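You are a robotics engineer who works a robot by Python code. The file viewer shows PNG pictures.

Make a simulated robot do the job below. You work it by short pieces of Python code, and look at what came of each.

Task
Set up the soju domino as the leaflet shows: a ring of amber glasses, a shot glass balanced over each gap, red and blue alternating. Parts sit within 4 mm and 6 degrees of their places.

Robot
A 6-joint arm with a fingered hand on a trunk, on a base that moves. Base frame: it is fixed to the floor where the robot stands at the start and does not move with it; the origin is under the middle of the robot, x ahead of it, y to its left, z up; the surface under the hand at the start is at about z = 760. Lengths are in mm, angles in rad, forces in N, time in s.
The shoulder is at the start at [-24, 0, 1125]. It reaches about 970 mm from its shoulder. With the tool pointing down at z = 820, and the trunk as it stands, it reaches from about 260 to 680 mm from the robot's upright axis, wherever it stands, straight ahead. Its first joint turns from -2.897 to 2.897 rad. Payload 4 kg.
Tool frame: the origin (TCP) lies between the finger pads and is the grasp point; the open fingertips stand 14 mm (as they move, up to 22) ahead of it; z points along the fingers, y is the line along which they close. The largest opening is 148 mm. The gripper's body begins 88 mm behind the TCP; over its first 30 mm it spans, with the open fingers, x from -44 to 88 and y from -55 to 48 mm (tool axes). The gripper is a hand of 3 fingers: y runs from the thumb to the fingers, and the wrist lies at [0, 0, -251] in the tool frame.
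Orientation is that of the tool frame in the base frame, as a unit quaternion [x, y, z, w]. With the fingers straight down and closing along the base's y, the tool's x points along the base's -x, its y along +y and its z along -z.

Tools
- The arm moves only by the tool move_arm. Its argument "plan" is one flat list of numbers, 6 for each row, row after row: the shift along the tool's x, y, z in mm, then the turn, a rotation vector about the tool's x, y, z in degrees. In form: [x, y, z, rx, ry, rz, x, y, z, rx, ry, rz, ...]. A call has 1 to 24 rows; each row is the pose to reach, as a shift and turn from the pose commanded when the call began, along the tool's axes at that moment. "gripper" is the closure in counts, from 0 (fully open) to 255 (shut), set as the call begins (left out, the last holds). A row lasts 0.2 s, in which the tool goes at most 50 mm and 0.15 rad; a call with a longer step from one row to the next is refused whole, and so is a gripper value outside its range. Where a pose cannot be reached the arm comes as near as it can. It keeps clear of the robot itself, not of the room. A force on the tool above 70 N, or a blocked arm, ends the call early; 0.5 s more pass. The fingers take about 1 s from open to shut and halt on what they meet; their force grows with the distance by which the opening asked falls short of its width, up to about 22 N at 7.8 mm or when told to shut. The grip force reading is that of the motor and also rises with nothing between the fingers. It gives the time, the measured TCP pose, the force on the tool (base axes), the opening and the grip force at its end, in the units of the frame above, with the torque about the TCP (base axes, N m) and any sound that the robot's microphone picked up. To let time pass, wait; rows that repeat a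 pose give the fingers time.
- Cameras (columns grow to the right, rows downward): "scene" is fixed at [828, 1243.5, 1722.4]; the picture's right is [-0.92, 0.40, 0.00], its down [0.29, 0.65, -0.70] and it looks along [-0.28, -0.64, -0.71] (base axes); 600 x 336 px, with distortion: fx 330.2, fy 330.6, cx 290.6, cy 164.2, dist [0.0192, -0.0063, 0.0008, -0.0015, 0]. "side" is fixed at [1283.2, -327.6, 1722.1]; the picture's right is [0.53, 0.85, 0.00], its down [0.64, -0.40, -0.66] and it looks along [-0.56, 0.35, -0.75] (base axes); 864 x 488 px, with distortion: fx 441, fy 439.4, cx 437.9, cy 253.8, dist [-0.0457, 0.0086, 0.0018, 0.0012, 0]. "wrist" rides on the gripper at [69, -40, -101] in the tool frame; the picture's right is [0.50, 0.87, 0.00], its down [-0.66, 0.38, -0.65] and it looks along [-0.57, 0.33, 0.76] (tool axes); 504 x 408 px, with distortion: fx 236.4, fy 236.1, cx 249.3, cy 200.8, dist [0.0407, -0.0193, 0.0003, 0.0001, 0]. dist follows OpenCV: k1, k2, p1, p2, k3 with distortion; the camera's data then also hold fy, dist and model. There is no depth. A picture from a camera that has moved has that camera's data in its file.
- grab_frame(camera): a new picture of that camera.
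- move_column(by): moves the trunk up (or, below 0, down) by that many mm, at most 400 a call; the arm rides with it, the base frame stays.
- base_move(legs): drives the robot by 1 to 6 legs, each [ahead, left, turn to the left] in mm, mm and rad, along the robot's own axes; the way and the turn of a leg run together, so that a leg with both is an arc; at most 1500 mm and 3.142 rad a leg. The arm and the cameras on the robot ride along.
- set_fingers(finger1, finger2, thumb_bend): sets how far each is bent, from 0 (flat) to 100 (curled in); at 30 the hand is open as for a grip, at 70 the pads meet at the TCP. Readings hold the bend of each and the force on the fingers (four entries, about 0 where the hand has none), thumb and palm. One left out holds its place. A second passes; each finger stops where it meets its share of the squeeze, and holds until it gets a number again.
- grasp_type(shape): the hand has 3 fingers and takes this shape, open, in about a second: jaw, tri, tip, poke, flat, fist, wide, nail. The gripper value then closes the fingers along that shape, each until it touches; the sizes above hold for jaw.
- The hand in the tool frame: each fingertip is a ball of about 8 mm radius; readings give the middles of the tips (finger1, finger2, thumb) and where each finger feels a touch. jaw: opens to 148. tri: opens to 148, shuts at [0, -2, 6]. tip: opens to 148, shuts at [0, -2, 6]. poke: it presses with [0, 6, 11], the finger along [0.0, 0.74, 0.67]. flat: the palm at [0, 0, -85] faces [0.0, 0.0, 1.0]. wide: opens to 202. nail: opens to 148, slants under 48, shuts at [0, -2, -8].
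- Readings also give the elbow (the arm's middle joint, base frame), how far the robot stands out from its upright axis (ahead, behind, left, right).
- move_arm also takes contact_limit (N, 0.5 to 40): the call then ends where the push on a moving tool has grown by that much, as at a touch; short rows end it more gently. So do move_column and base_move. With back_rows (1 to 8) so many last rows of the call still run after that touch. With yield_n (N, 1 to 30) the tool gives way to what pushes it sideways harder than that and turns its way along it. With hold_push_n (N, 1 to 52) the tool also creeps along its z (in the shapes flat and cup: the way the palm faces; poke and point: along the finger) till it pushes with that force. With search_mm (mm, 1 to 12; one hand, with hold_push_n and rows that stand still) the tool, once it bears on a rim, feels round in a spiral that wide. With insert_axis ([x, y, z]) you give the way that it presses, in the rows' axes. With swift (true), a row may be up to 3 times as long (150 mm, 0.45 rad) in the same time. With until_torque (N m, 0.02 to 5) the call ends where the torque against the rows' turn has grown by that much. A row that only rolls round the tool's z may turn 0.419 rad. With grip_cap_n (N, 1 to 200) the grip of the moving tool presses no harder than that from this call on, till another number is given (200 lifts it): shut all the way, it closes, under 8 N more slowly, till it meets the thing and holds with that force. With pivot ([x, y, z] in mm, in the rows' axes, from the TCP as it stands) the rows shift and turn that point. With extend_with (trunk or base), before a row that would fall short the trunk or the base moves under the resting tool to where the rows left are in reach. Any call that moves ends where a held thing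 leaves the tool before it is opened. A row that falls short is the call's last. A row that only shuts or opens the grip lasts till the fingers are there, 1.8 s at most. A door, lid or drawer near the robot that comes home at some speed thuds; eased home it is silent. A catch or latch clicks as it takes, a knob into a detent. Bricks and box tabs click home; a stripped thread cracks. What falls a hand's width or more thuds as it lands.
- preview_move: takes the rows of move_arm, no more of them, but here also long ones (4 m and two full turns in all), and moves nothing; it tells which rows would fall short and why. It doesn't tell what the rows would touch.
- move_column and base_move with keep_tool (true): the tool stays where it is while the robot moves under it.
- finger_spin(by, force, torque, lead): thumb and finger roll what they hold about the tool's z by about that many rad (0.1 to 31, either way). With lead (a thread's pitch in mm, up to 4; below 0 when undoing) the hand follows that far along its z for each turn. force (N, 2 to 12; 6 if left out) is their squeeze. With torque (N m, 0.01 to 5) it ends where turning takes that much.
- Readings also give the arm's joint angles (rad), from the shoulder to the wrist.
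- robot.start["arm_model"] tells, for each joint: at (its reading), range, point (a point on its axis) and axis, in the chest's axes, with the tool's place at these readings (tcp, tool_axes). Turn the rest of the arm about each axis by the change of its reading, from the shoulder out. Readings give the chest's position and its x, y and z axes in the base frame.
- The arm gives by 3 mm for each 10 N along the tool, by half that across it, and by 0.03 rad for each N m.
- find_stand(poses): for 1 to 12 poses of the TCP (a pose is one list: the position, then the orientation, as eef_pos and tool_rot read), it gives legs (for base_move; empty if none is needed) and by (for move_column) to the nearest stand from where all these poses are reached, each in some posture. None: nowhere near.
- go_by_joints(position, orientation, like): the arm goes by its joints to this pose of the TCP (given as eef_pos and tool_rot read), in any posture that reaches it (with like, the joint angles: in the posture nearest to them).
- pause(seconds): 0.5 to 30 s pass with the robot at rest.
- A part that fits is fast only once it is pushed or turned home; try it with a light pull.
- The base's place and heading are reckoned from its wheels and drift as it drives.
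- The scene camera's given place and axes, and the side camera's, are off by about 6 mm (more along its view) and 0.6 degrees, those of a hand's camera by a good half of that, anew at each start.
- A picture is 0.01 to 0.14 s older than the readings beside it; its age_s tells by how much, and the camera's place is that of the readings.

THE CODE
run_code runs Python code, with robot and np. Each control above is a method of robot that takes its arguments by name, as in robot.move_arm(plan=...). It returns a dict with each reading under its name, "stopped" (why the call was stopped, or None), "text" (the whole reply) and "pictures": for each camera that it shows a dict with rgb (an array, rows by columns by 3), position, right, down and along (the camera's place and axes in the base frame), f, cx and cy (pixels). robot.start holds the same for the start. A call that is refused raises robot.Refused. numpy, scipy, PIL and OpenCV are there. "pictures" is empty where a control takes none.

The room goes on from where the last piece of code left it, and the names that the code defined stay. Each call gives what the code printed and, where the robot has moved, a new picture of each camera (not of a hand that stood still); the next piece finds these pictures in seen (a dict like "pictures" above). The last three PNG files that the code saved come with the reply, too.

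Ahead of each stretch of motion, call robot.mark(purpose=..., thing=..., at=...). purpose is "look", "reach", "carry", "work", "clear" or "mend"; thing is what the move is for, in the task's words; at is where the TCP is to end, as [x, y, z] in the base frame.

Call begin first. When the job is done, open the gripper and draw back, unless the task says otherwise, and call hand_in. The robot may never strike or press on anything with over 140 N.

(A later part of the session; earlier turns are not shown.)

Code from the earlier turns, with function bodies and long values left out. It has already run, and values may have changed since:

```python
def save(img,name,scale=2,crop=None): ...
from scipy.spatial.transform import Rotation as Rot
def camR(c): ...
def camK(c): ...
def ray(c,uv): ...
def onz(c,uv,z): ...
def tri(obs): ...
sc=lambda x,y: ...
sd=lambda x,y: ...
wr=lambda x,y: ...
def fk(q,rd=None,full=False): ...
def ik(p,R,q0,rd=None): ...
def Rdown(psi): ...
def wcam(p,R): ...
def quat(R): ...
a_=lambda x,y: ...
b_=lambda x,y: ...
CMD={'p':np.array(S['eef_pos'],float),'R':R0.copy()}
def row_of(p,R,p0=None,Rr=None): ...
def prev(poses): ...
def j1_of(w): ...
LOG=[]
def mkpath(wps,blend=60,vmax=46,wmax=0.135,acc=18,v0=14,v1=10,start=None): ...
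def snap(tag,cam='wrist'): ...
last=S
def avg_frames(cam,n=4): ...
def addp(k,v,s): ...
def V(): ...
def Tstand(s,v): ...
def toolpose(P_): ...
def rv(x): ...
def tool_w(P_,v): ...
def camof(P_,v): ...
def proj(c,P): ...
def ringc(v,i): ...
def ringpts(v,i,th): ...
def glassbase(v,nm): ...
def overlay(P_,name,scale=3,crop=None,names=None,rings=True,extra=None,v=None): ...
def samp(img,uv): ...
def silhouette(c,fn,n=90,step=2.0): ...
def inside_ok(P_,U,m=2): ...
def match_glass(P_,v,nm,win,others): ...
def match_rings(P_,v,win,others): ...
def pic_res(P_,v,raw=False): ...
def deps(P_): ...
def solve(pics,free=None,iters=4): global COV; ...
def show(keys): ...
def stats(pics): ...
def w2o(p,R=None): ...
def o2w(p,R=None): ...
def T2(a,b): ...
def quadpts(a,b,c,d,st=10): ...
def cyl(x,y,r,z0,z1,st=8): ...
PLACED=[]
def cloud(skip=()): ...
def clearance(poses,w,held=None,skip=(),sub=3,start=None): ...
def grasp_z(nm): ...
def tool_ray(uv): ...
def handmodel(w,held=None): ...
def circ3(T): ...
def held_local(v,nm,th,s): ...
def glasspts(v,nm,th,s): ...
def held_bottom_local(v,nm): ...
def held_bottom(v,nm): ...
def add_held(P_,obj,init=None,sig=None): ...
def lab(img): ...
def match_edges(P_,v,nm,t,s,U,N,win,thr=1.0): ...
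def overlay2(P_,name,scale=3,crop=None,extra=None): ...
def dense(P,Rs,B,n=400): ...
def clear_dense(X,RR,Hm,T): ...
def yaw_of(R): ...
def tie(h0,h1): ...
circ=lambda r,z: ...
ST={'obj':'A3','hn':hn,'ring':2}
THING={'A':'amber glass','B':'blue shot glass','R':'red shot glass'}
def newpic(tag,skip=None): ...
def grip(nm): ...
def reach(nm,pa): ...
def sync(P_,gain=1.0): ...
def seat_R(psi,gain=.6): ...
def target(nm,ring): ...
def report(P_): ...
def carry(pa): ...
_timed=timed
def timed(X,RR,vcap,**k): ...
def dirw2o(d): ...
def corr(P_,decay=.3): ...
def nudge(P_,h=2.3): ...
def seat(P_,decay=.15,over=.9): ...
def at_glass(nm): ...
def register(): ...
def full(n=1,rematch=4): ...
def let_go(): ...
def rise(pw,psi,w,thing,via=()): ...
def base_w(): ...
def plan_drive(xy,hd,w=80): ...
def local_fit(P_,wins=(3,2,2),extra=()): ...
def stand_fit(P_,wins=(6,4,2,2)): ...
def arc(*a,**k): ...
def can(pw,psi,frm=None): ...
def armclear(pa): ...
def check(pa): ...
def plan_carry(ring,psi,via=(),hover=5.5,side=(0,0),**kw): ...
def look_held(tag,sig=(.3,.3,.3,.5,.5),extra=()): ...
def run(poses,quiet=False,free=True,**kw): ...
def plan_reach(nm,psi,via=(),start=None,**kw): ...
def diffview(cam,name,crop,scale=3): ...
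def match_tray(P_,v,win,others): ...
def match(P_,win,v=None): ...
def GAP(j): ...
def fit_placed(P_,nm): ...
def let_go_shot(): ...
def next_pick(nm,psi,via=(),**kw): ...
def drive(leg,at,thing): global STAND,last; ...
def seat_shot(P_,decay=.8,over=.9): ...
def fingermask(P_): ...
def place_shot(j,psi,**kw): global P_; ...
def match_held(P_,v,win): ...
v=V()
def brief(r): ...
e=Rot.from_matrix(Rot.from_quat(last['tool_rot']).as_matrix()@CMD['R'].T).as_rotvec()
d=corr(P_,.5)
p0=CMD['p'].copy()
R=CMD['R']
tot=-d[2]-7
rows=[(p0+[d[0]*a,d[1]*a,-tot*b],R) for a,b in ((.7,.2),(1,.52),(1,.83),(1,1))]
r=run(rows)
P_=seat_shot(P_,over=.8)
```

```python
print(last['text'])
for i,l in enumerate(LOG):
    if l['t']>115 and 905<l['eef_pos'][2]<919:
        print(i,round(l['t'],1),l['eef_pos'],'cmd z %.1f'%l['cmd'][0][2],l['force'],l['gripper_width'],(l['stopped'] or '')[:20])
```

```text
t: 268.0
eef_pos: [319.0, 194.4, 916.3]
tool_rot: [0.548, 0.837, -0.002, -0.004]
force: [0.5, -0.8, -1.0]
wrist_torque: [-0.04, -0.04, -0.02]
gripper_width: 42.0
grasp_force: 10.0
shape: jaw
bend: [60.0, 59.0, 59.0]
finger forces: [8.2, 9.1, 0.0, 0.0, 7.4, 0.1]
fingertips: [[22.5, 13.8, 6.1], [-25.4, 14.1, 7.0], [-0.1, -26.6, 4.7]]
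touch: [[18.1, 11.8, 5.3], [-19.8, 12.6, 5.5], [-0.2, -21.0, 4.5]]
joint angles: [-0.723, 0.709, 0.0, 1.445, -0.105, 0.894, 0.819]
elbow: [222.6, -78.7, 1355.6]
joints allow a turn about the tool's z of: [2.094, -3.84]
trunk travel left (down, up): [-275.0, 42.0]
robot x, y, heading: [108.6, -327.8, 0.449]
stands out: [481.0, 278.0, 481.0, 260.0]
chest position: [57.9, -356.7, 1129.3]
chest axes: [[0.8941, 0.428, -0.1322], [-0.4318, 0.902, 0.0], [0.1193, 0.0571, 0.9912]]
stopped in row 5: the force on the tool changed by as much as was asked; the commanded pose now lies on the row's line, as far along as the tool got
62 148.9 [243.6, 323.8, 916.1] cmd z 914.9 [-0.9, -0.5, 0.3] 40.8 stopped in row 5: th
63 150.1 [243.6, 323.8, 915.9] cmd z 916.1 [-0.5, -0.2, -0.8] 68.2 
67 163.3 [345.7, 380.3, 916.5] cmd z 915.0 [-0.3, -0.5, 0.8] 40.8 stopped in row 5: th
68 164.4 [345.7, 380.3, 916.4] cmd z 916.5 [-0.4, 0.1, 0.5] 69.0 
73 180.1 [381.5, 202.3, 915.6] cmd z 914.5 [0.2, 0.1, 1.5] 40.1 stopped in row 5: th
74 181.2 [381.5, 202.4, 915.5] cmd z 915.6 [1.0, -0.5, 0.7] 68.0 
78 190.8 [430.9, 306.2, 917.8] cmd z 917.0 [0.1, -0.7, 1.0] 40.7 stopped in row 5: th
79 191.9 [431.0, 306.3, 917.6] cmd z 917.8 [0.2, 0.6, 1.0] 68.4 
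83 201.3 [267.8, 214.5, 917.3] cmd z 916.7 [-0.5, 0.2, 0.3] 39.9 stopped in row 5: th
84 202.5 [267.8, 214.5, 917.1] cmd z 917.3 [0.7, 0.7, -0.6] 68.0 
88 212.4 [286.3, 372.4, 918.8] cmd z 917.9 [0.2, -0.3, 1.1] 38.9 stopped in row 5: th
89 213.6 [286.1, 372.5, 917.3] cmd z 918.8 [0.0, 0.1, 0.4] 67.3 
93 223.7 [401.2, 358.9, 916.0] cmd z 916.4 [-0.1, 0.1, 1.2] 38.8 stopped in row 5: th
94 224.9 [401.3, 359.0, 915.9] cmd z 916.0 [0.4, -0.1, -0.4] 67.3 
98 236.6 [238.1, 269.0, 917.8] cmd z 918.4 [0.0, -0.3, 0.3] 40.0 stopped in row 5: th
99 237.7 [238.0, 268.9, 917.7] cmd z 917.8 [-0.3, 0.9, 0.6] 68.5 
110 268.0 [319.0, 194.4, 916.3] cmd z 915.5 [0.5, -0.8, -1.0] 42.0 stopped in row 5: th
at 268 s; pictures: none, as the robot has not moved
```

```python
p0=CMD['p'].copy(); R=CMD['R']
r=run([(p0+[0,0,-.7],R),(p0+[0,0,-1.2],R)],contact_limit=2.0,free=False)
P_=look_held('R5down23',sig=(.4,.4,.8,1,1)); print(last['stopped'],last['finger forces'])
if last['force'][2]>-0.2 or ST['off'][2]<1.1:
    let_go_shot()
```

```text
t=268.6 pos=[318.9 194.4 916. ] F=[-0.2 -0.2  1.8] w=41.5 gf=9.8 stop=None err [ 0.  -1.5  0.9] rot [0.06, -0.21, 0.11]
R5down23 Ap1:11/0.22 Ap0:10/0.46 Bp8:28/0.33 Bp0:8/0.11 Bp6:36/0.10 rings:9/0.19 Rh_R5down23:56/0.14
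Rh_R5down23 [-0.46, -0.11, -13.53, -0.14, -0.85] +- [0.25, 0.18, 0.25, 0.55, 0.54]
pic_R5down23 [0.21, 0.17, 0.94, 0.01, -0.0, 0.02] +- [0.09, 0.1, 0.17, 0.05, 0.06, 0.05]
foot - place [0.11, -0.9, 1.42] tilt [-0.11, 0.62] tool-cmd [ 0.2 -0.9  1.5]
None [8.3, 9.4, 0.0, 0.0, 7.4, 0.1]
t=269.8 pos=[318.8 195.7 916.8] F=[ 0.6  0.8 -0.3] w=68.2 gf=0.0 stop=None err [-0.1 -0.2  1.7] rot [-0.03, -0.14, 0.11]
released Rp7 foot - place [0.27, -1.02, 1.26] middle [0.12, -0.87] tilt [-0.32, 0.34]
Rp7free Ap1:10/0.10 Ap0:8/0.42 Ap7:5/0.06 Bp8:37/0.28 Bp6:35/0.10 Rp9:8/0.07 rings:10/0.20 Rh_Rp7free:96/0.14
at 270 s; pictures: scene, wrist, side, o3.png
```

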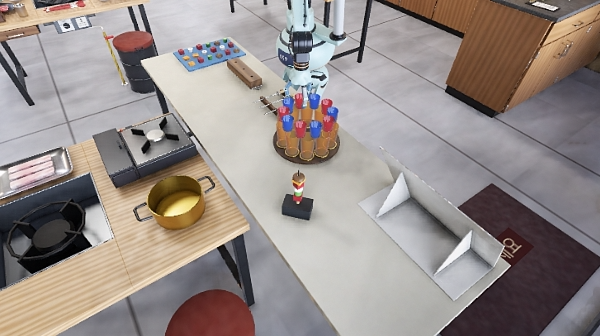

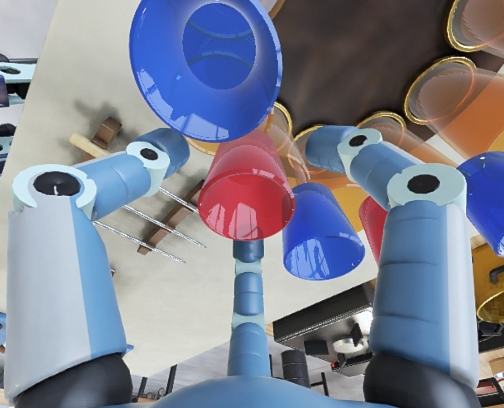

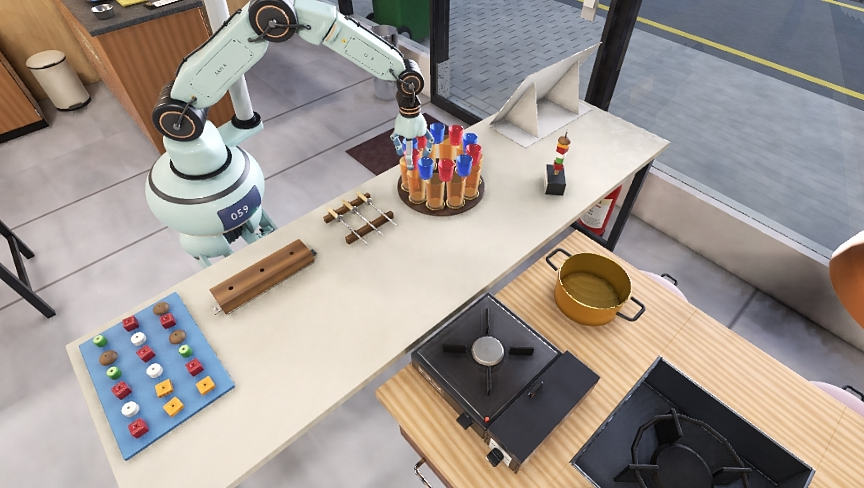

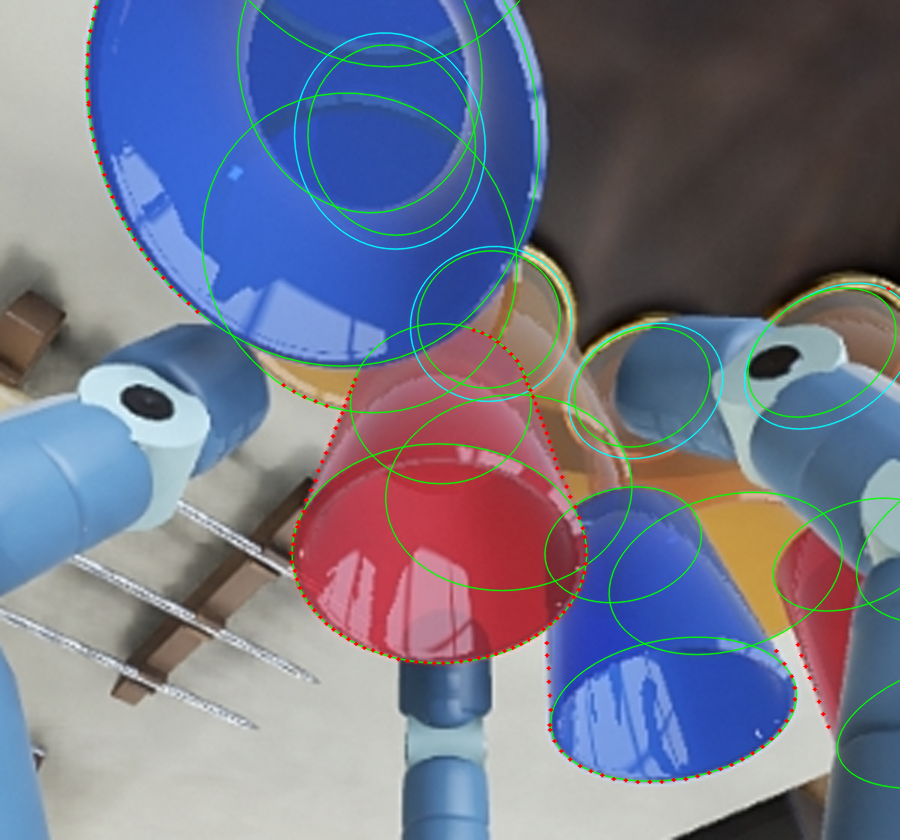

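```python
pe,Re=w2o(np.array([360.,10,1060]),Rdown(-66.7)); ps=CMD['p']; zc=pe[2]
X,RR=dense([ps,np.r_[ps[:2],zc],pe],[CMD['R'],Re],[None,(70,110),None],300)
c=clear_dense(X,RR,handmodel(68),cloud()); print('rise clearance',c[::20])
pa=_timed(X,RR,18+1.3*np.maximum(c,0),v1=10); pa[-1]=(pe,Re); check(pa)
for p,_ in pa: print(np.round(p,1))
k=[i for i,(p,_) in enumerate(pa) if p[2]>1000][0]+1; print(k)
assert c.min()>=c[0]-2
robot.mark(purpose='clear',thing='red shot glass',at=pe.tolist())
r1=run(pa[:k]); Pmid=r1['pictures']
r2=run(pa[k:],gripper=0)
```

```text
rise clearance [ 9.5  8.  20.1 39.6 57.5 60.  60.  60.  60.  60.  60.  60.  60.  60.  60. ]
arm clearance 339, elbow min 1.39, j7 0.57..0.82
[318.9 195.9 932.4]
[318.9 195.9 961.3]
[ 319.   195.2 1001.1]
[ 323.9  176.7 1036.8]
[ 333.2  140.8 1054.5]
[ 343.6  101.2 1059.8]
[ 353.7   62.7 1060. ]
[ 360.9   35.1 1060. ]
[ 364.8   20.2 1060. ]
3
t=270.9 pos=[ 318.7  192.1 1006.9] F=[0.8 0.  0.2] w=68.3 gf=0.2 stop=None err [-0.3 -3.1  5.8] rot [0.13, -0.11, 0.04]
t=272.4 pos=[ 365.    19.2 1061.8] F=[0.4 0.8 0.6] w=147.7 gf=0.0 stop=None err [ 0.2 -1.   1.8] rot [0.35, -0.09, 0.16]
at 272 s; pictures: scene, wrist, side
```

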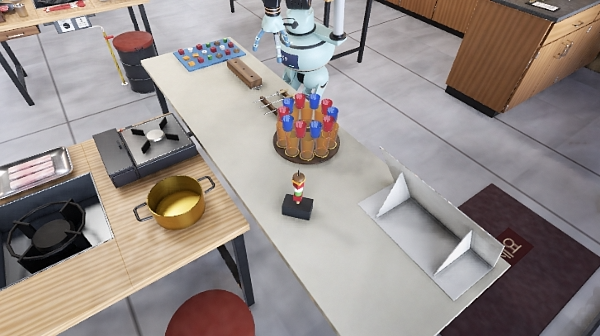

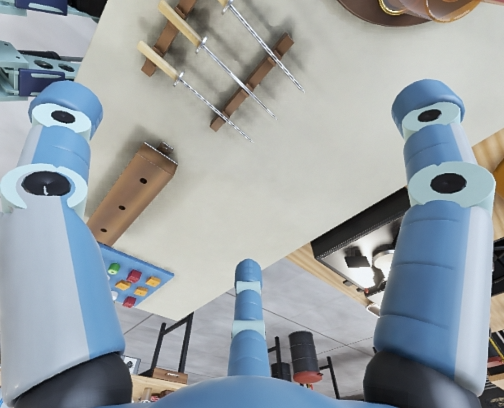

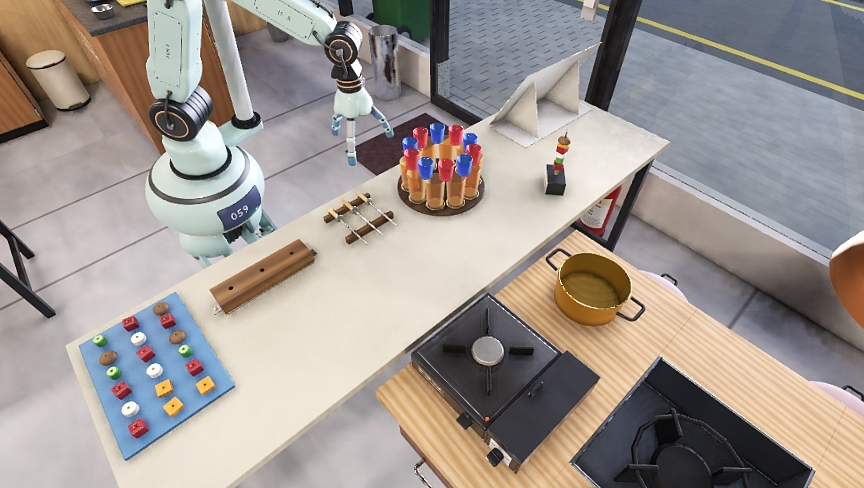

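```python
from PIL import Image
def avg(cam,n=6):
    return np.mean([robot.grab_frame(camera=cam)['pictures'][cam]['rgb'].astype(float) for _ in range(n)],0).astype(np.uint8)
sd=avg('side'); sc=avg('scene')
a=Image.fromarray(sd).crop((385,110,500,225)).resize((805,805),Image.LANCZOS)
b=Image.fromarray(sc).crop((265,85,350,170)).resize((805,805),Image.LANCZOS)
im=Image.new('RGB',(1610,805)); im.paste(a,(0,0)); im.paste(b,(805,0)); im.save('final.png')
diffview('side','d.png',(60,20,690,488),2)
Image.fromarray(Pmid['wrist']['rgb']).resize((1008,816),Image.LANCZOS).save('mid.png')
v=V()
for nm in PLACED:
    i=int(nm[2:]); tgt=(ringc(v,i) if nm[0]=='A' else GAP(i))
    print(nm,np.round(np.array(v[nm])[:2]-np.array(tgt)[:2],1), np.round(v[nm],1))
```

```text
Traceback (most recent call last):
  File "code79", line 9, in <module>
    Image.fromarray(Pmid['wrist']['rgb']).resize((1008,816),Image.LANCZOS).save('mid.png')
                    ~~~~^^^^^^^^^
KeyError: 'wrist'
at 272 s; pictures: final.png, d.png
```

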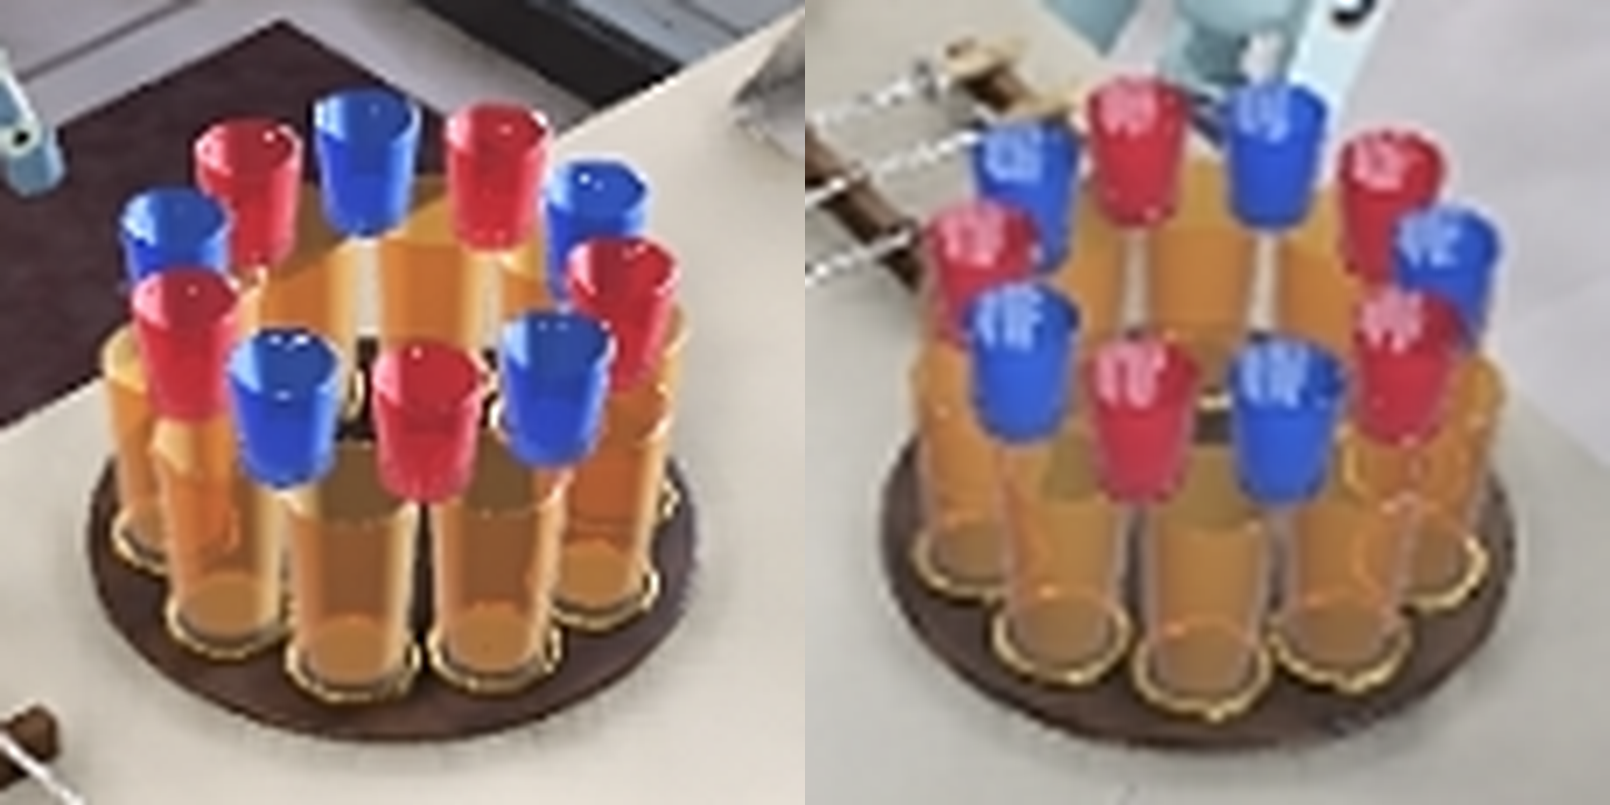

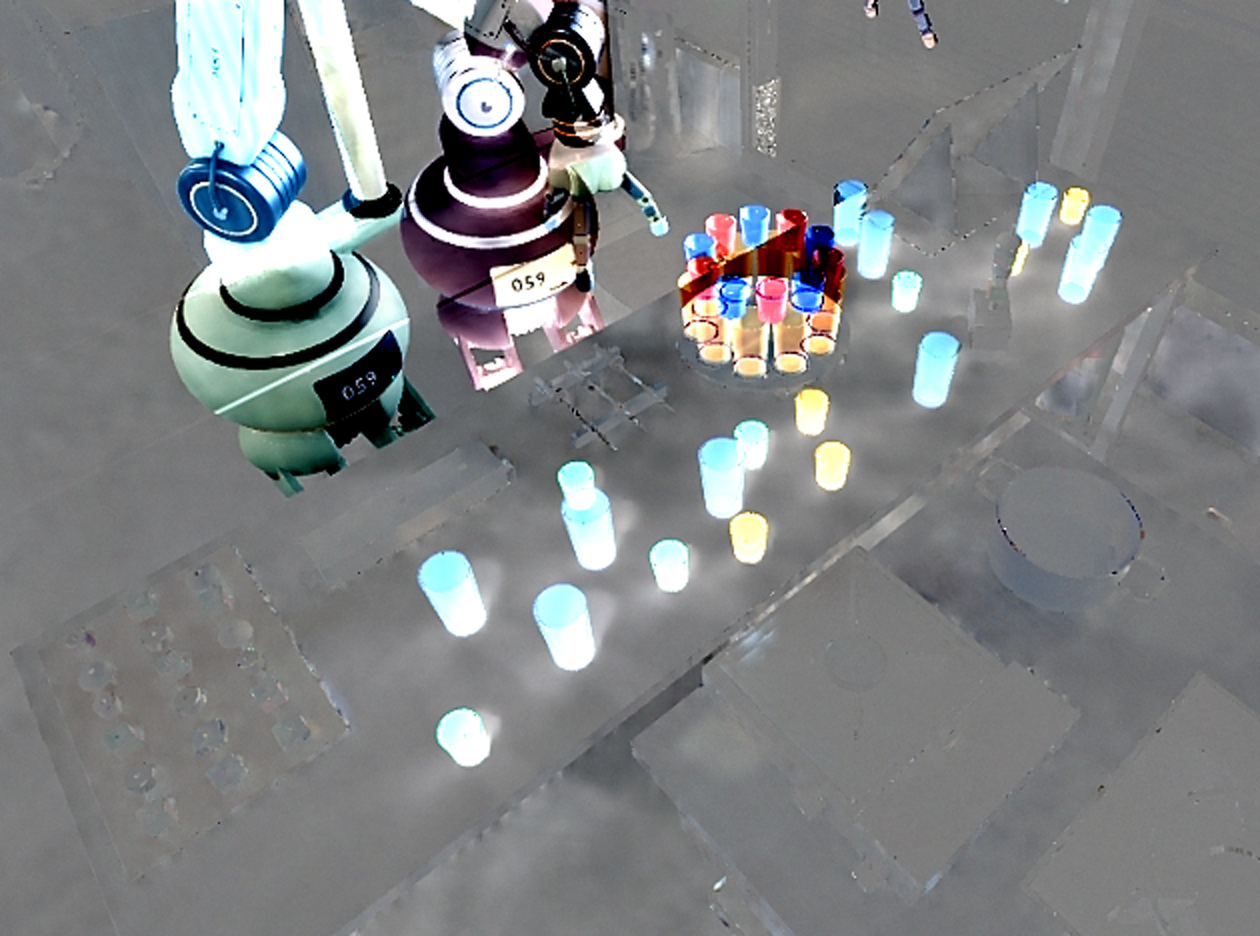

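```python
v=V()
for nm in PLACED:
    i=int(nm[2:]); tgt=np.array(ringc(v,i) if nm[0]=='A' else GAP(i))[:2]
    d=np.array(v[nm])[:2]-tgt
    mid=''
    if nm[0]!='A':
        m=(np.array(ringc(v,i))[:2]+np.array(ringc(v,(i+1)%10))[:2])/2; mid='vs ring midpoint %.1f'%np.linalg.norm(np.array(v[nm])[:2]-m)
    print(nm,np.round(d,1),'%.1f'%np.linalg.norm(d),mid)
print([ (round(l['t']),l['text'][-120:]) for l in LOG if 'sound' in l['text'] or 'heard' in l['text']])
print('max force',max(np.linalg.norm(l['force']) for l in LOG))
```

```text
Ap2 [-0.3 -0.4] 0.5 
Ap1 [-0.2  0.1] 0.3 
Ap0 [-0.2 -0.6] 0.6 
Ap9 [-0.1 -0.4] 0.4 
Ap8 [-0.6 -0.3] 0.6 
Ap7 [0.2 0.1] 0.2 
Ap6 [0.7 0. ] 0.7 
Ap5 [ 1.1 -0.4] 1.1 
Ap4 [ 0.6 -1.3] 1.4 
Ap3 [ 0.8 -0.3] 0.9 
Bp4 [-1.1 -0.1] 1.1 vs ring midpoint 0.9
Bp2 [ 1.4 -0.7] 1.6 vs ring midpoint 1.8
Bp8 [ 0.6 -0.1] 0.6 vs ring midpoint 0.5
Bp0 [ 0.2 -0.4] 0.5 vs ring midpoint 0.6
Bp6 [-0.  -0.9] 0.9 vs ring midpoint 0.9
Rp3 [-0.7 -1.3] 1.5 vs ring midpoint 1.7
Rp1 [0.2 1.1] 1.1 vs ring midpoint 1.0
Rp5 [-0.2  1. ] 1.0 vs ring midpoint 1.0
Rp9 [-1.1  1. ] 1.5 vs ring midpoint 1.4
Rp7 [ 0.1 -0.9] 0.9 vs ring midpoint 0.9
[]
max force 2.420743687382041
at 272 s; pictures: none, as the robot has not moved
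```

Request:
hand_in()

```text
Handed in.
```

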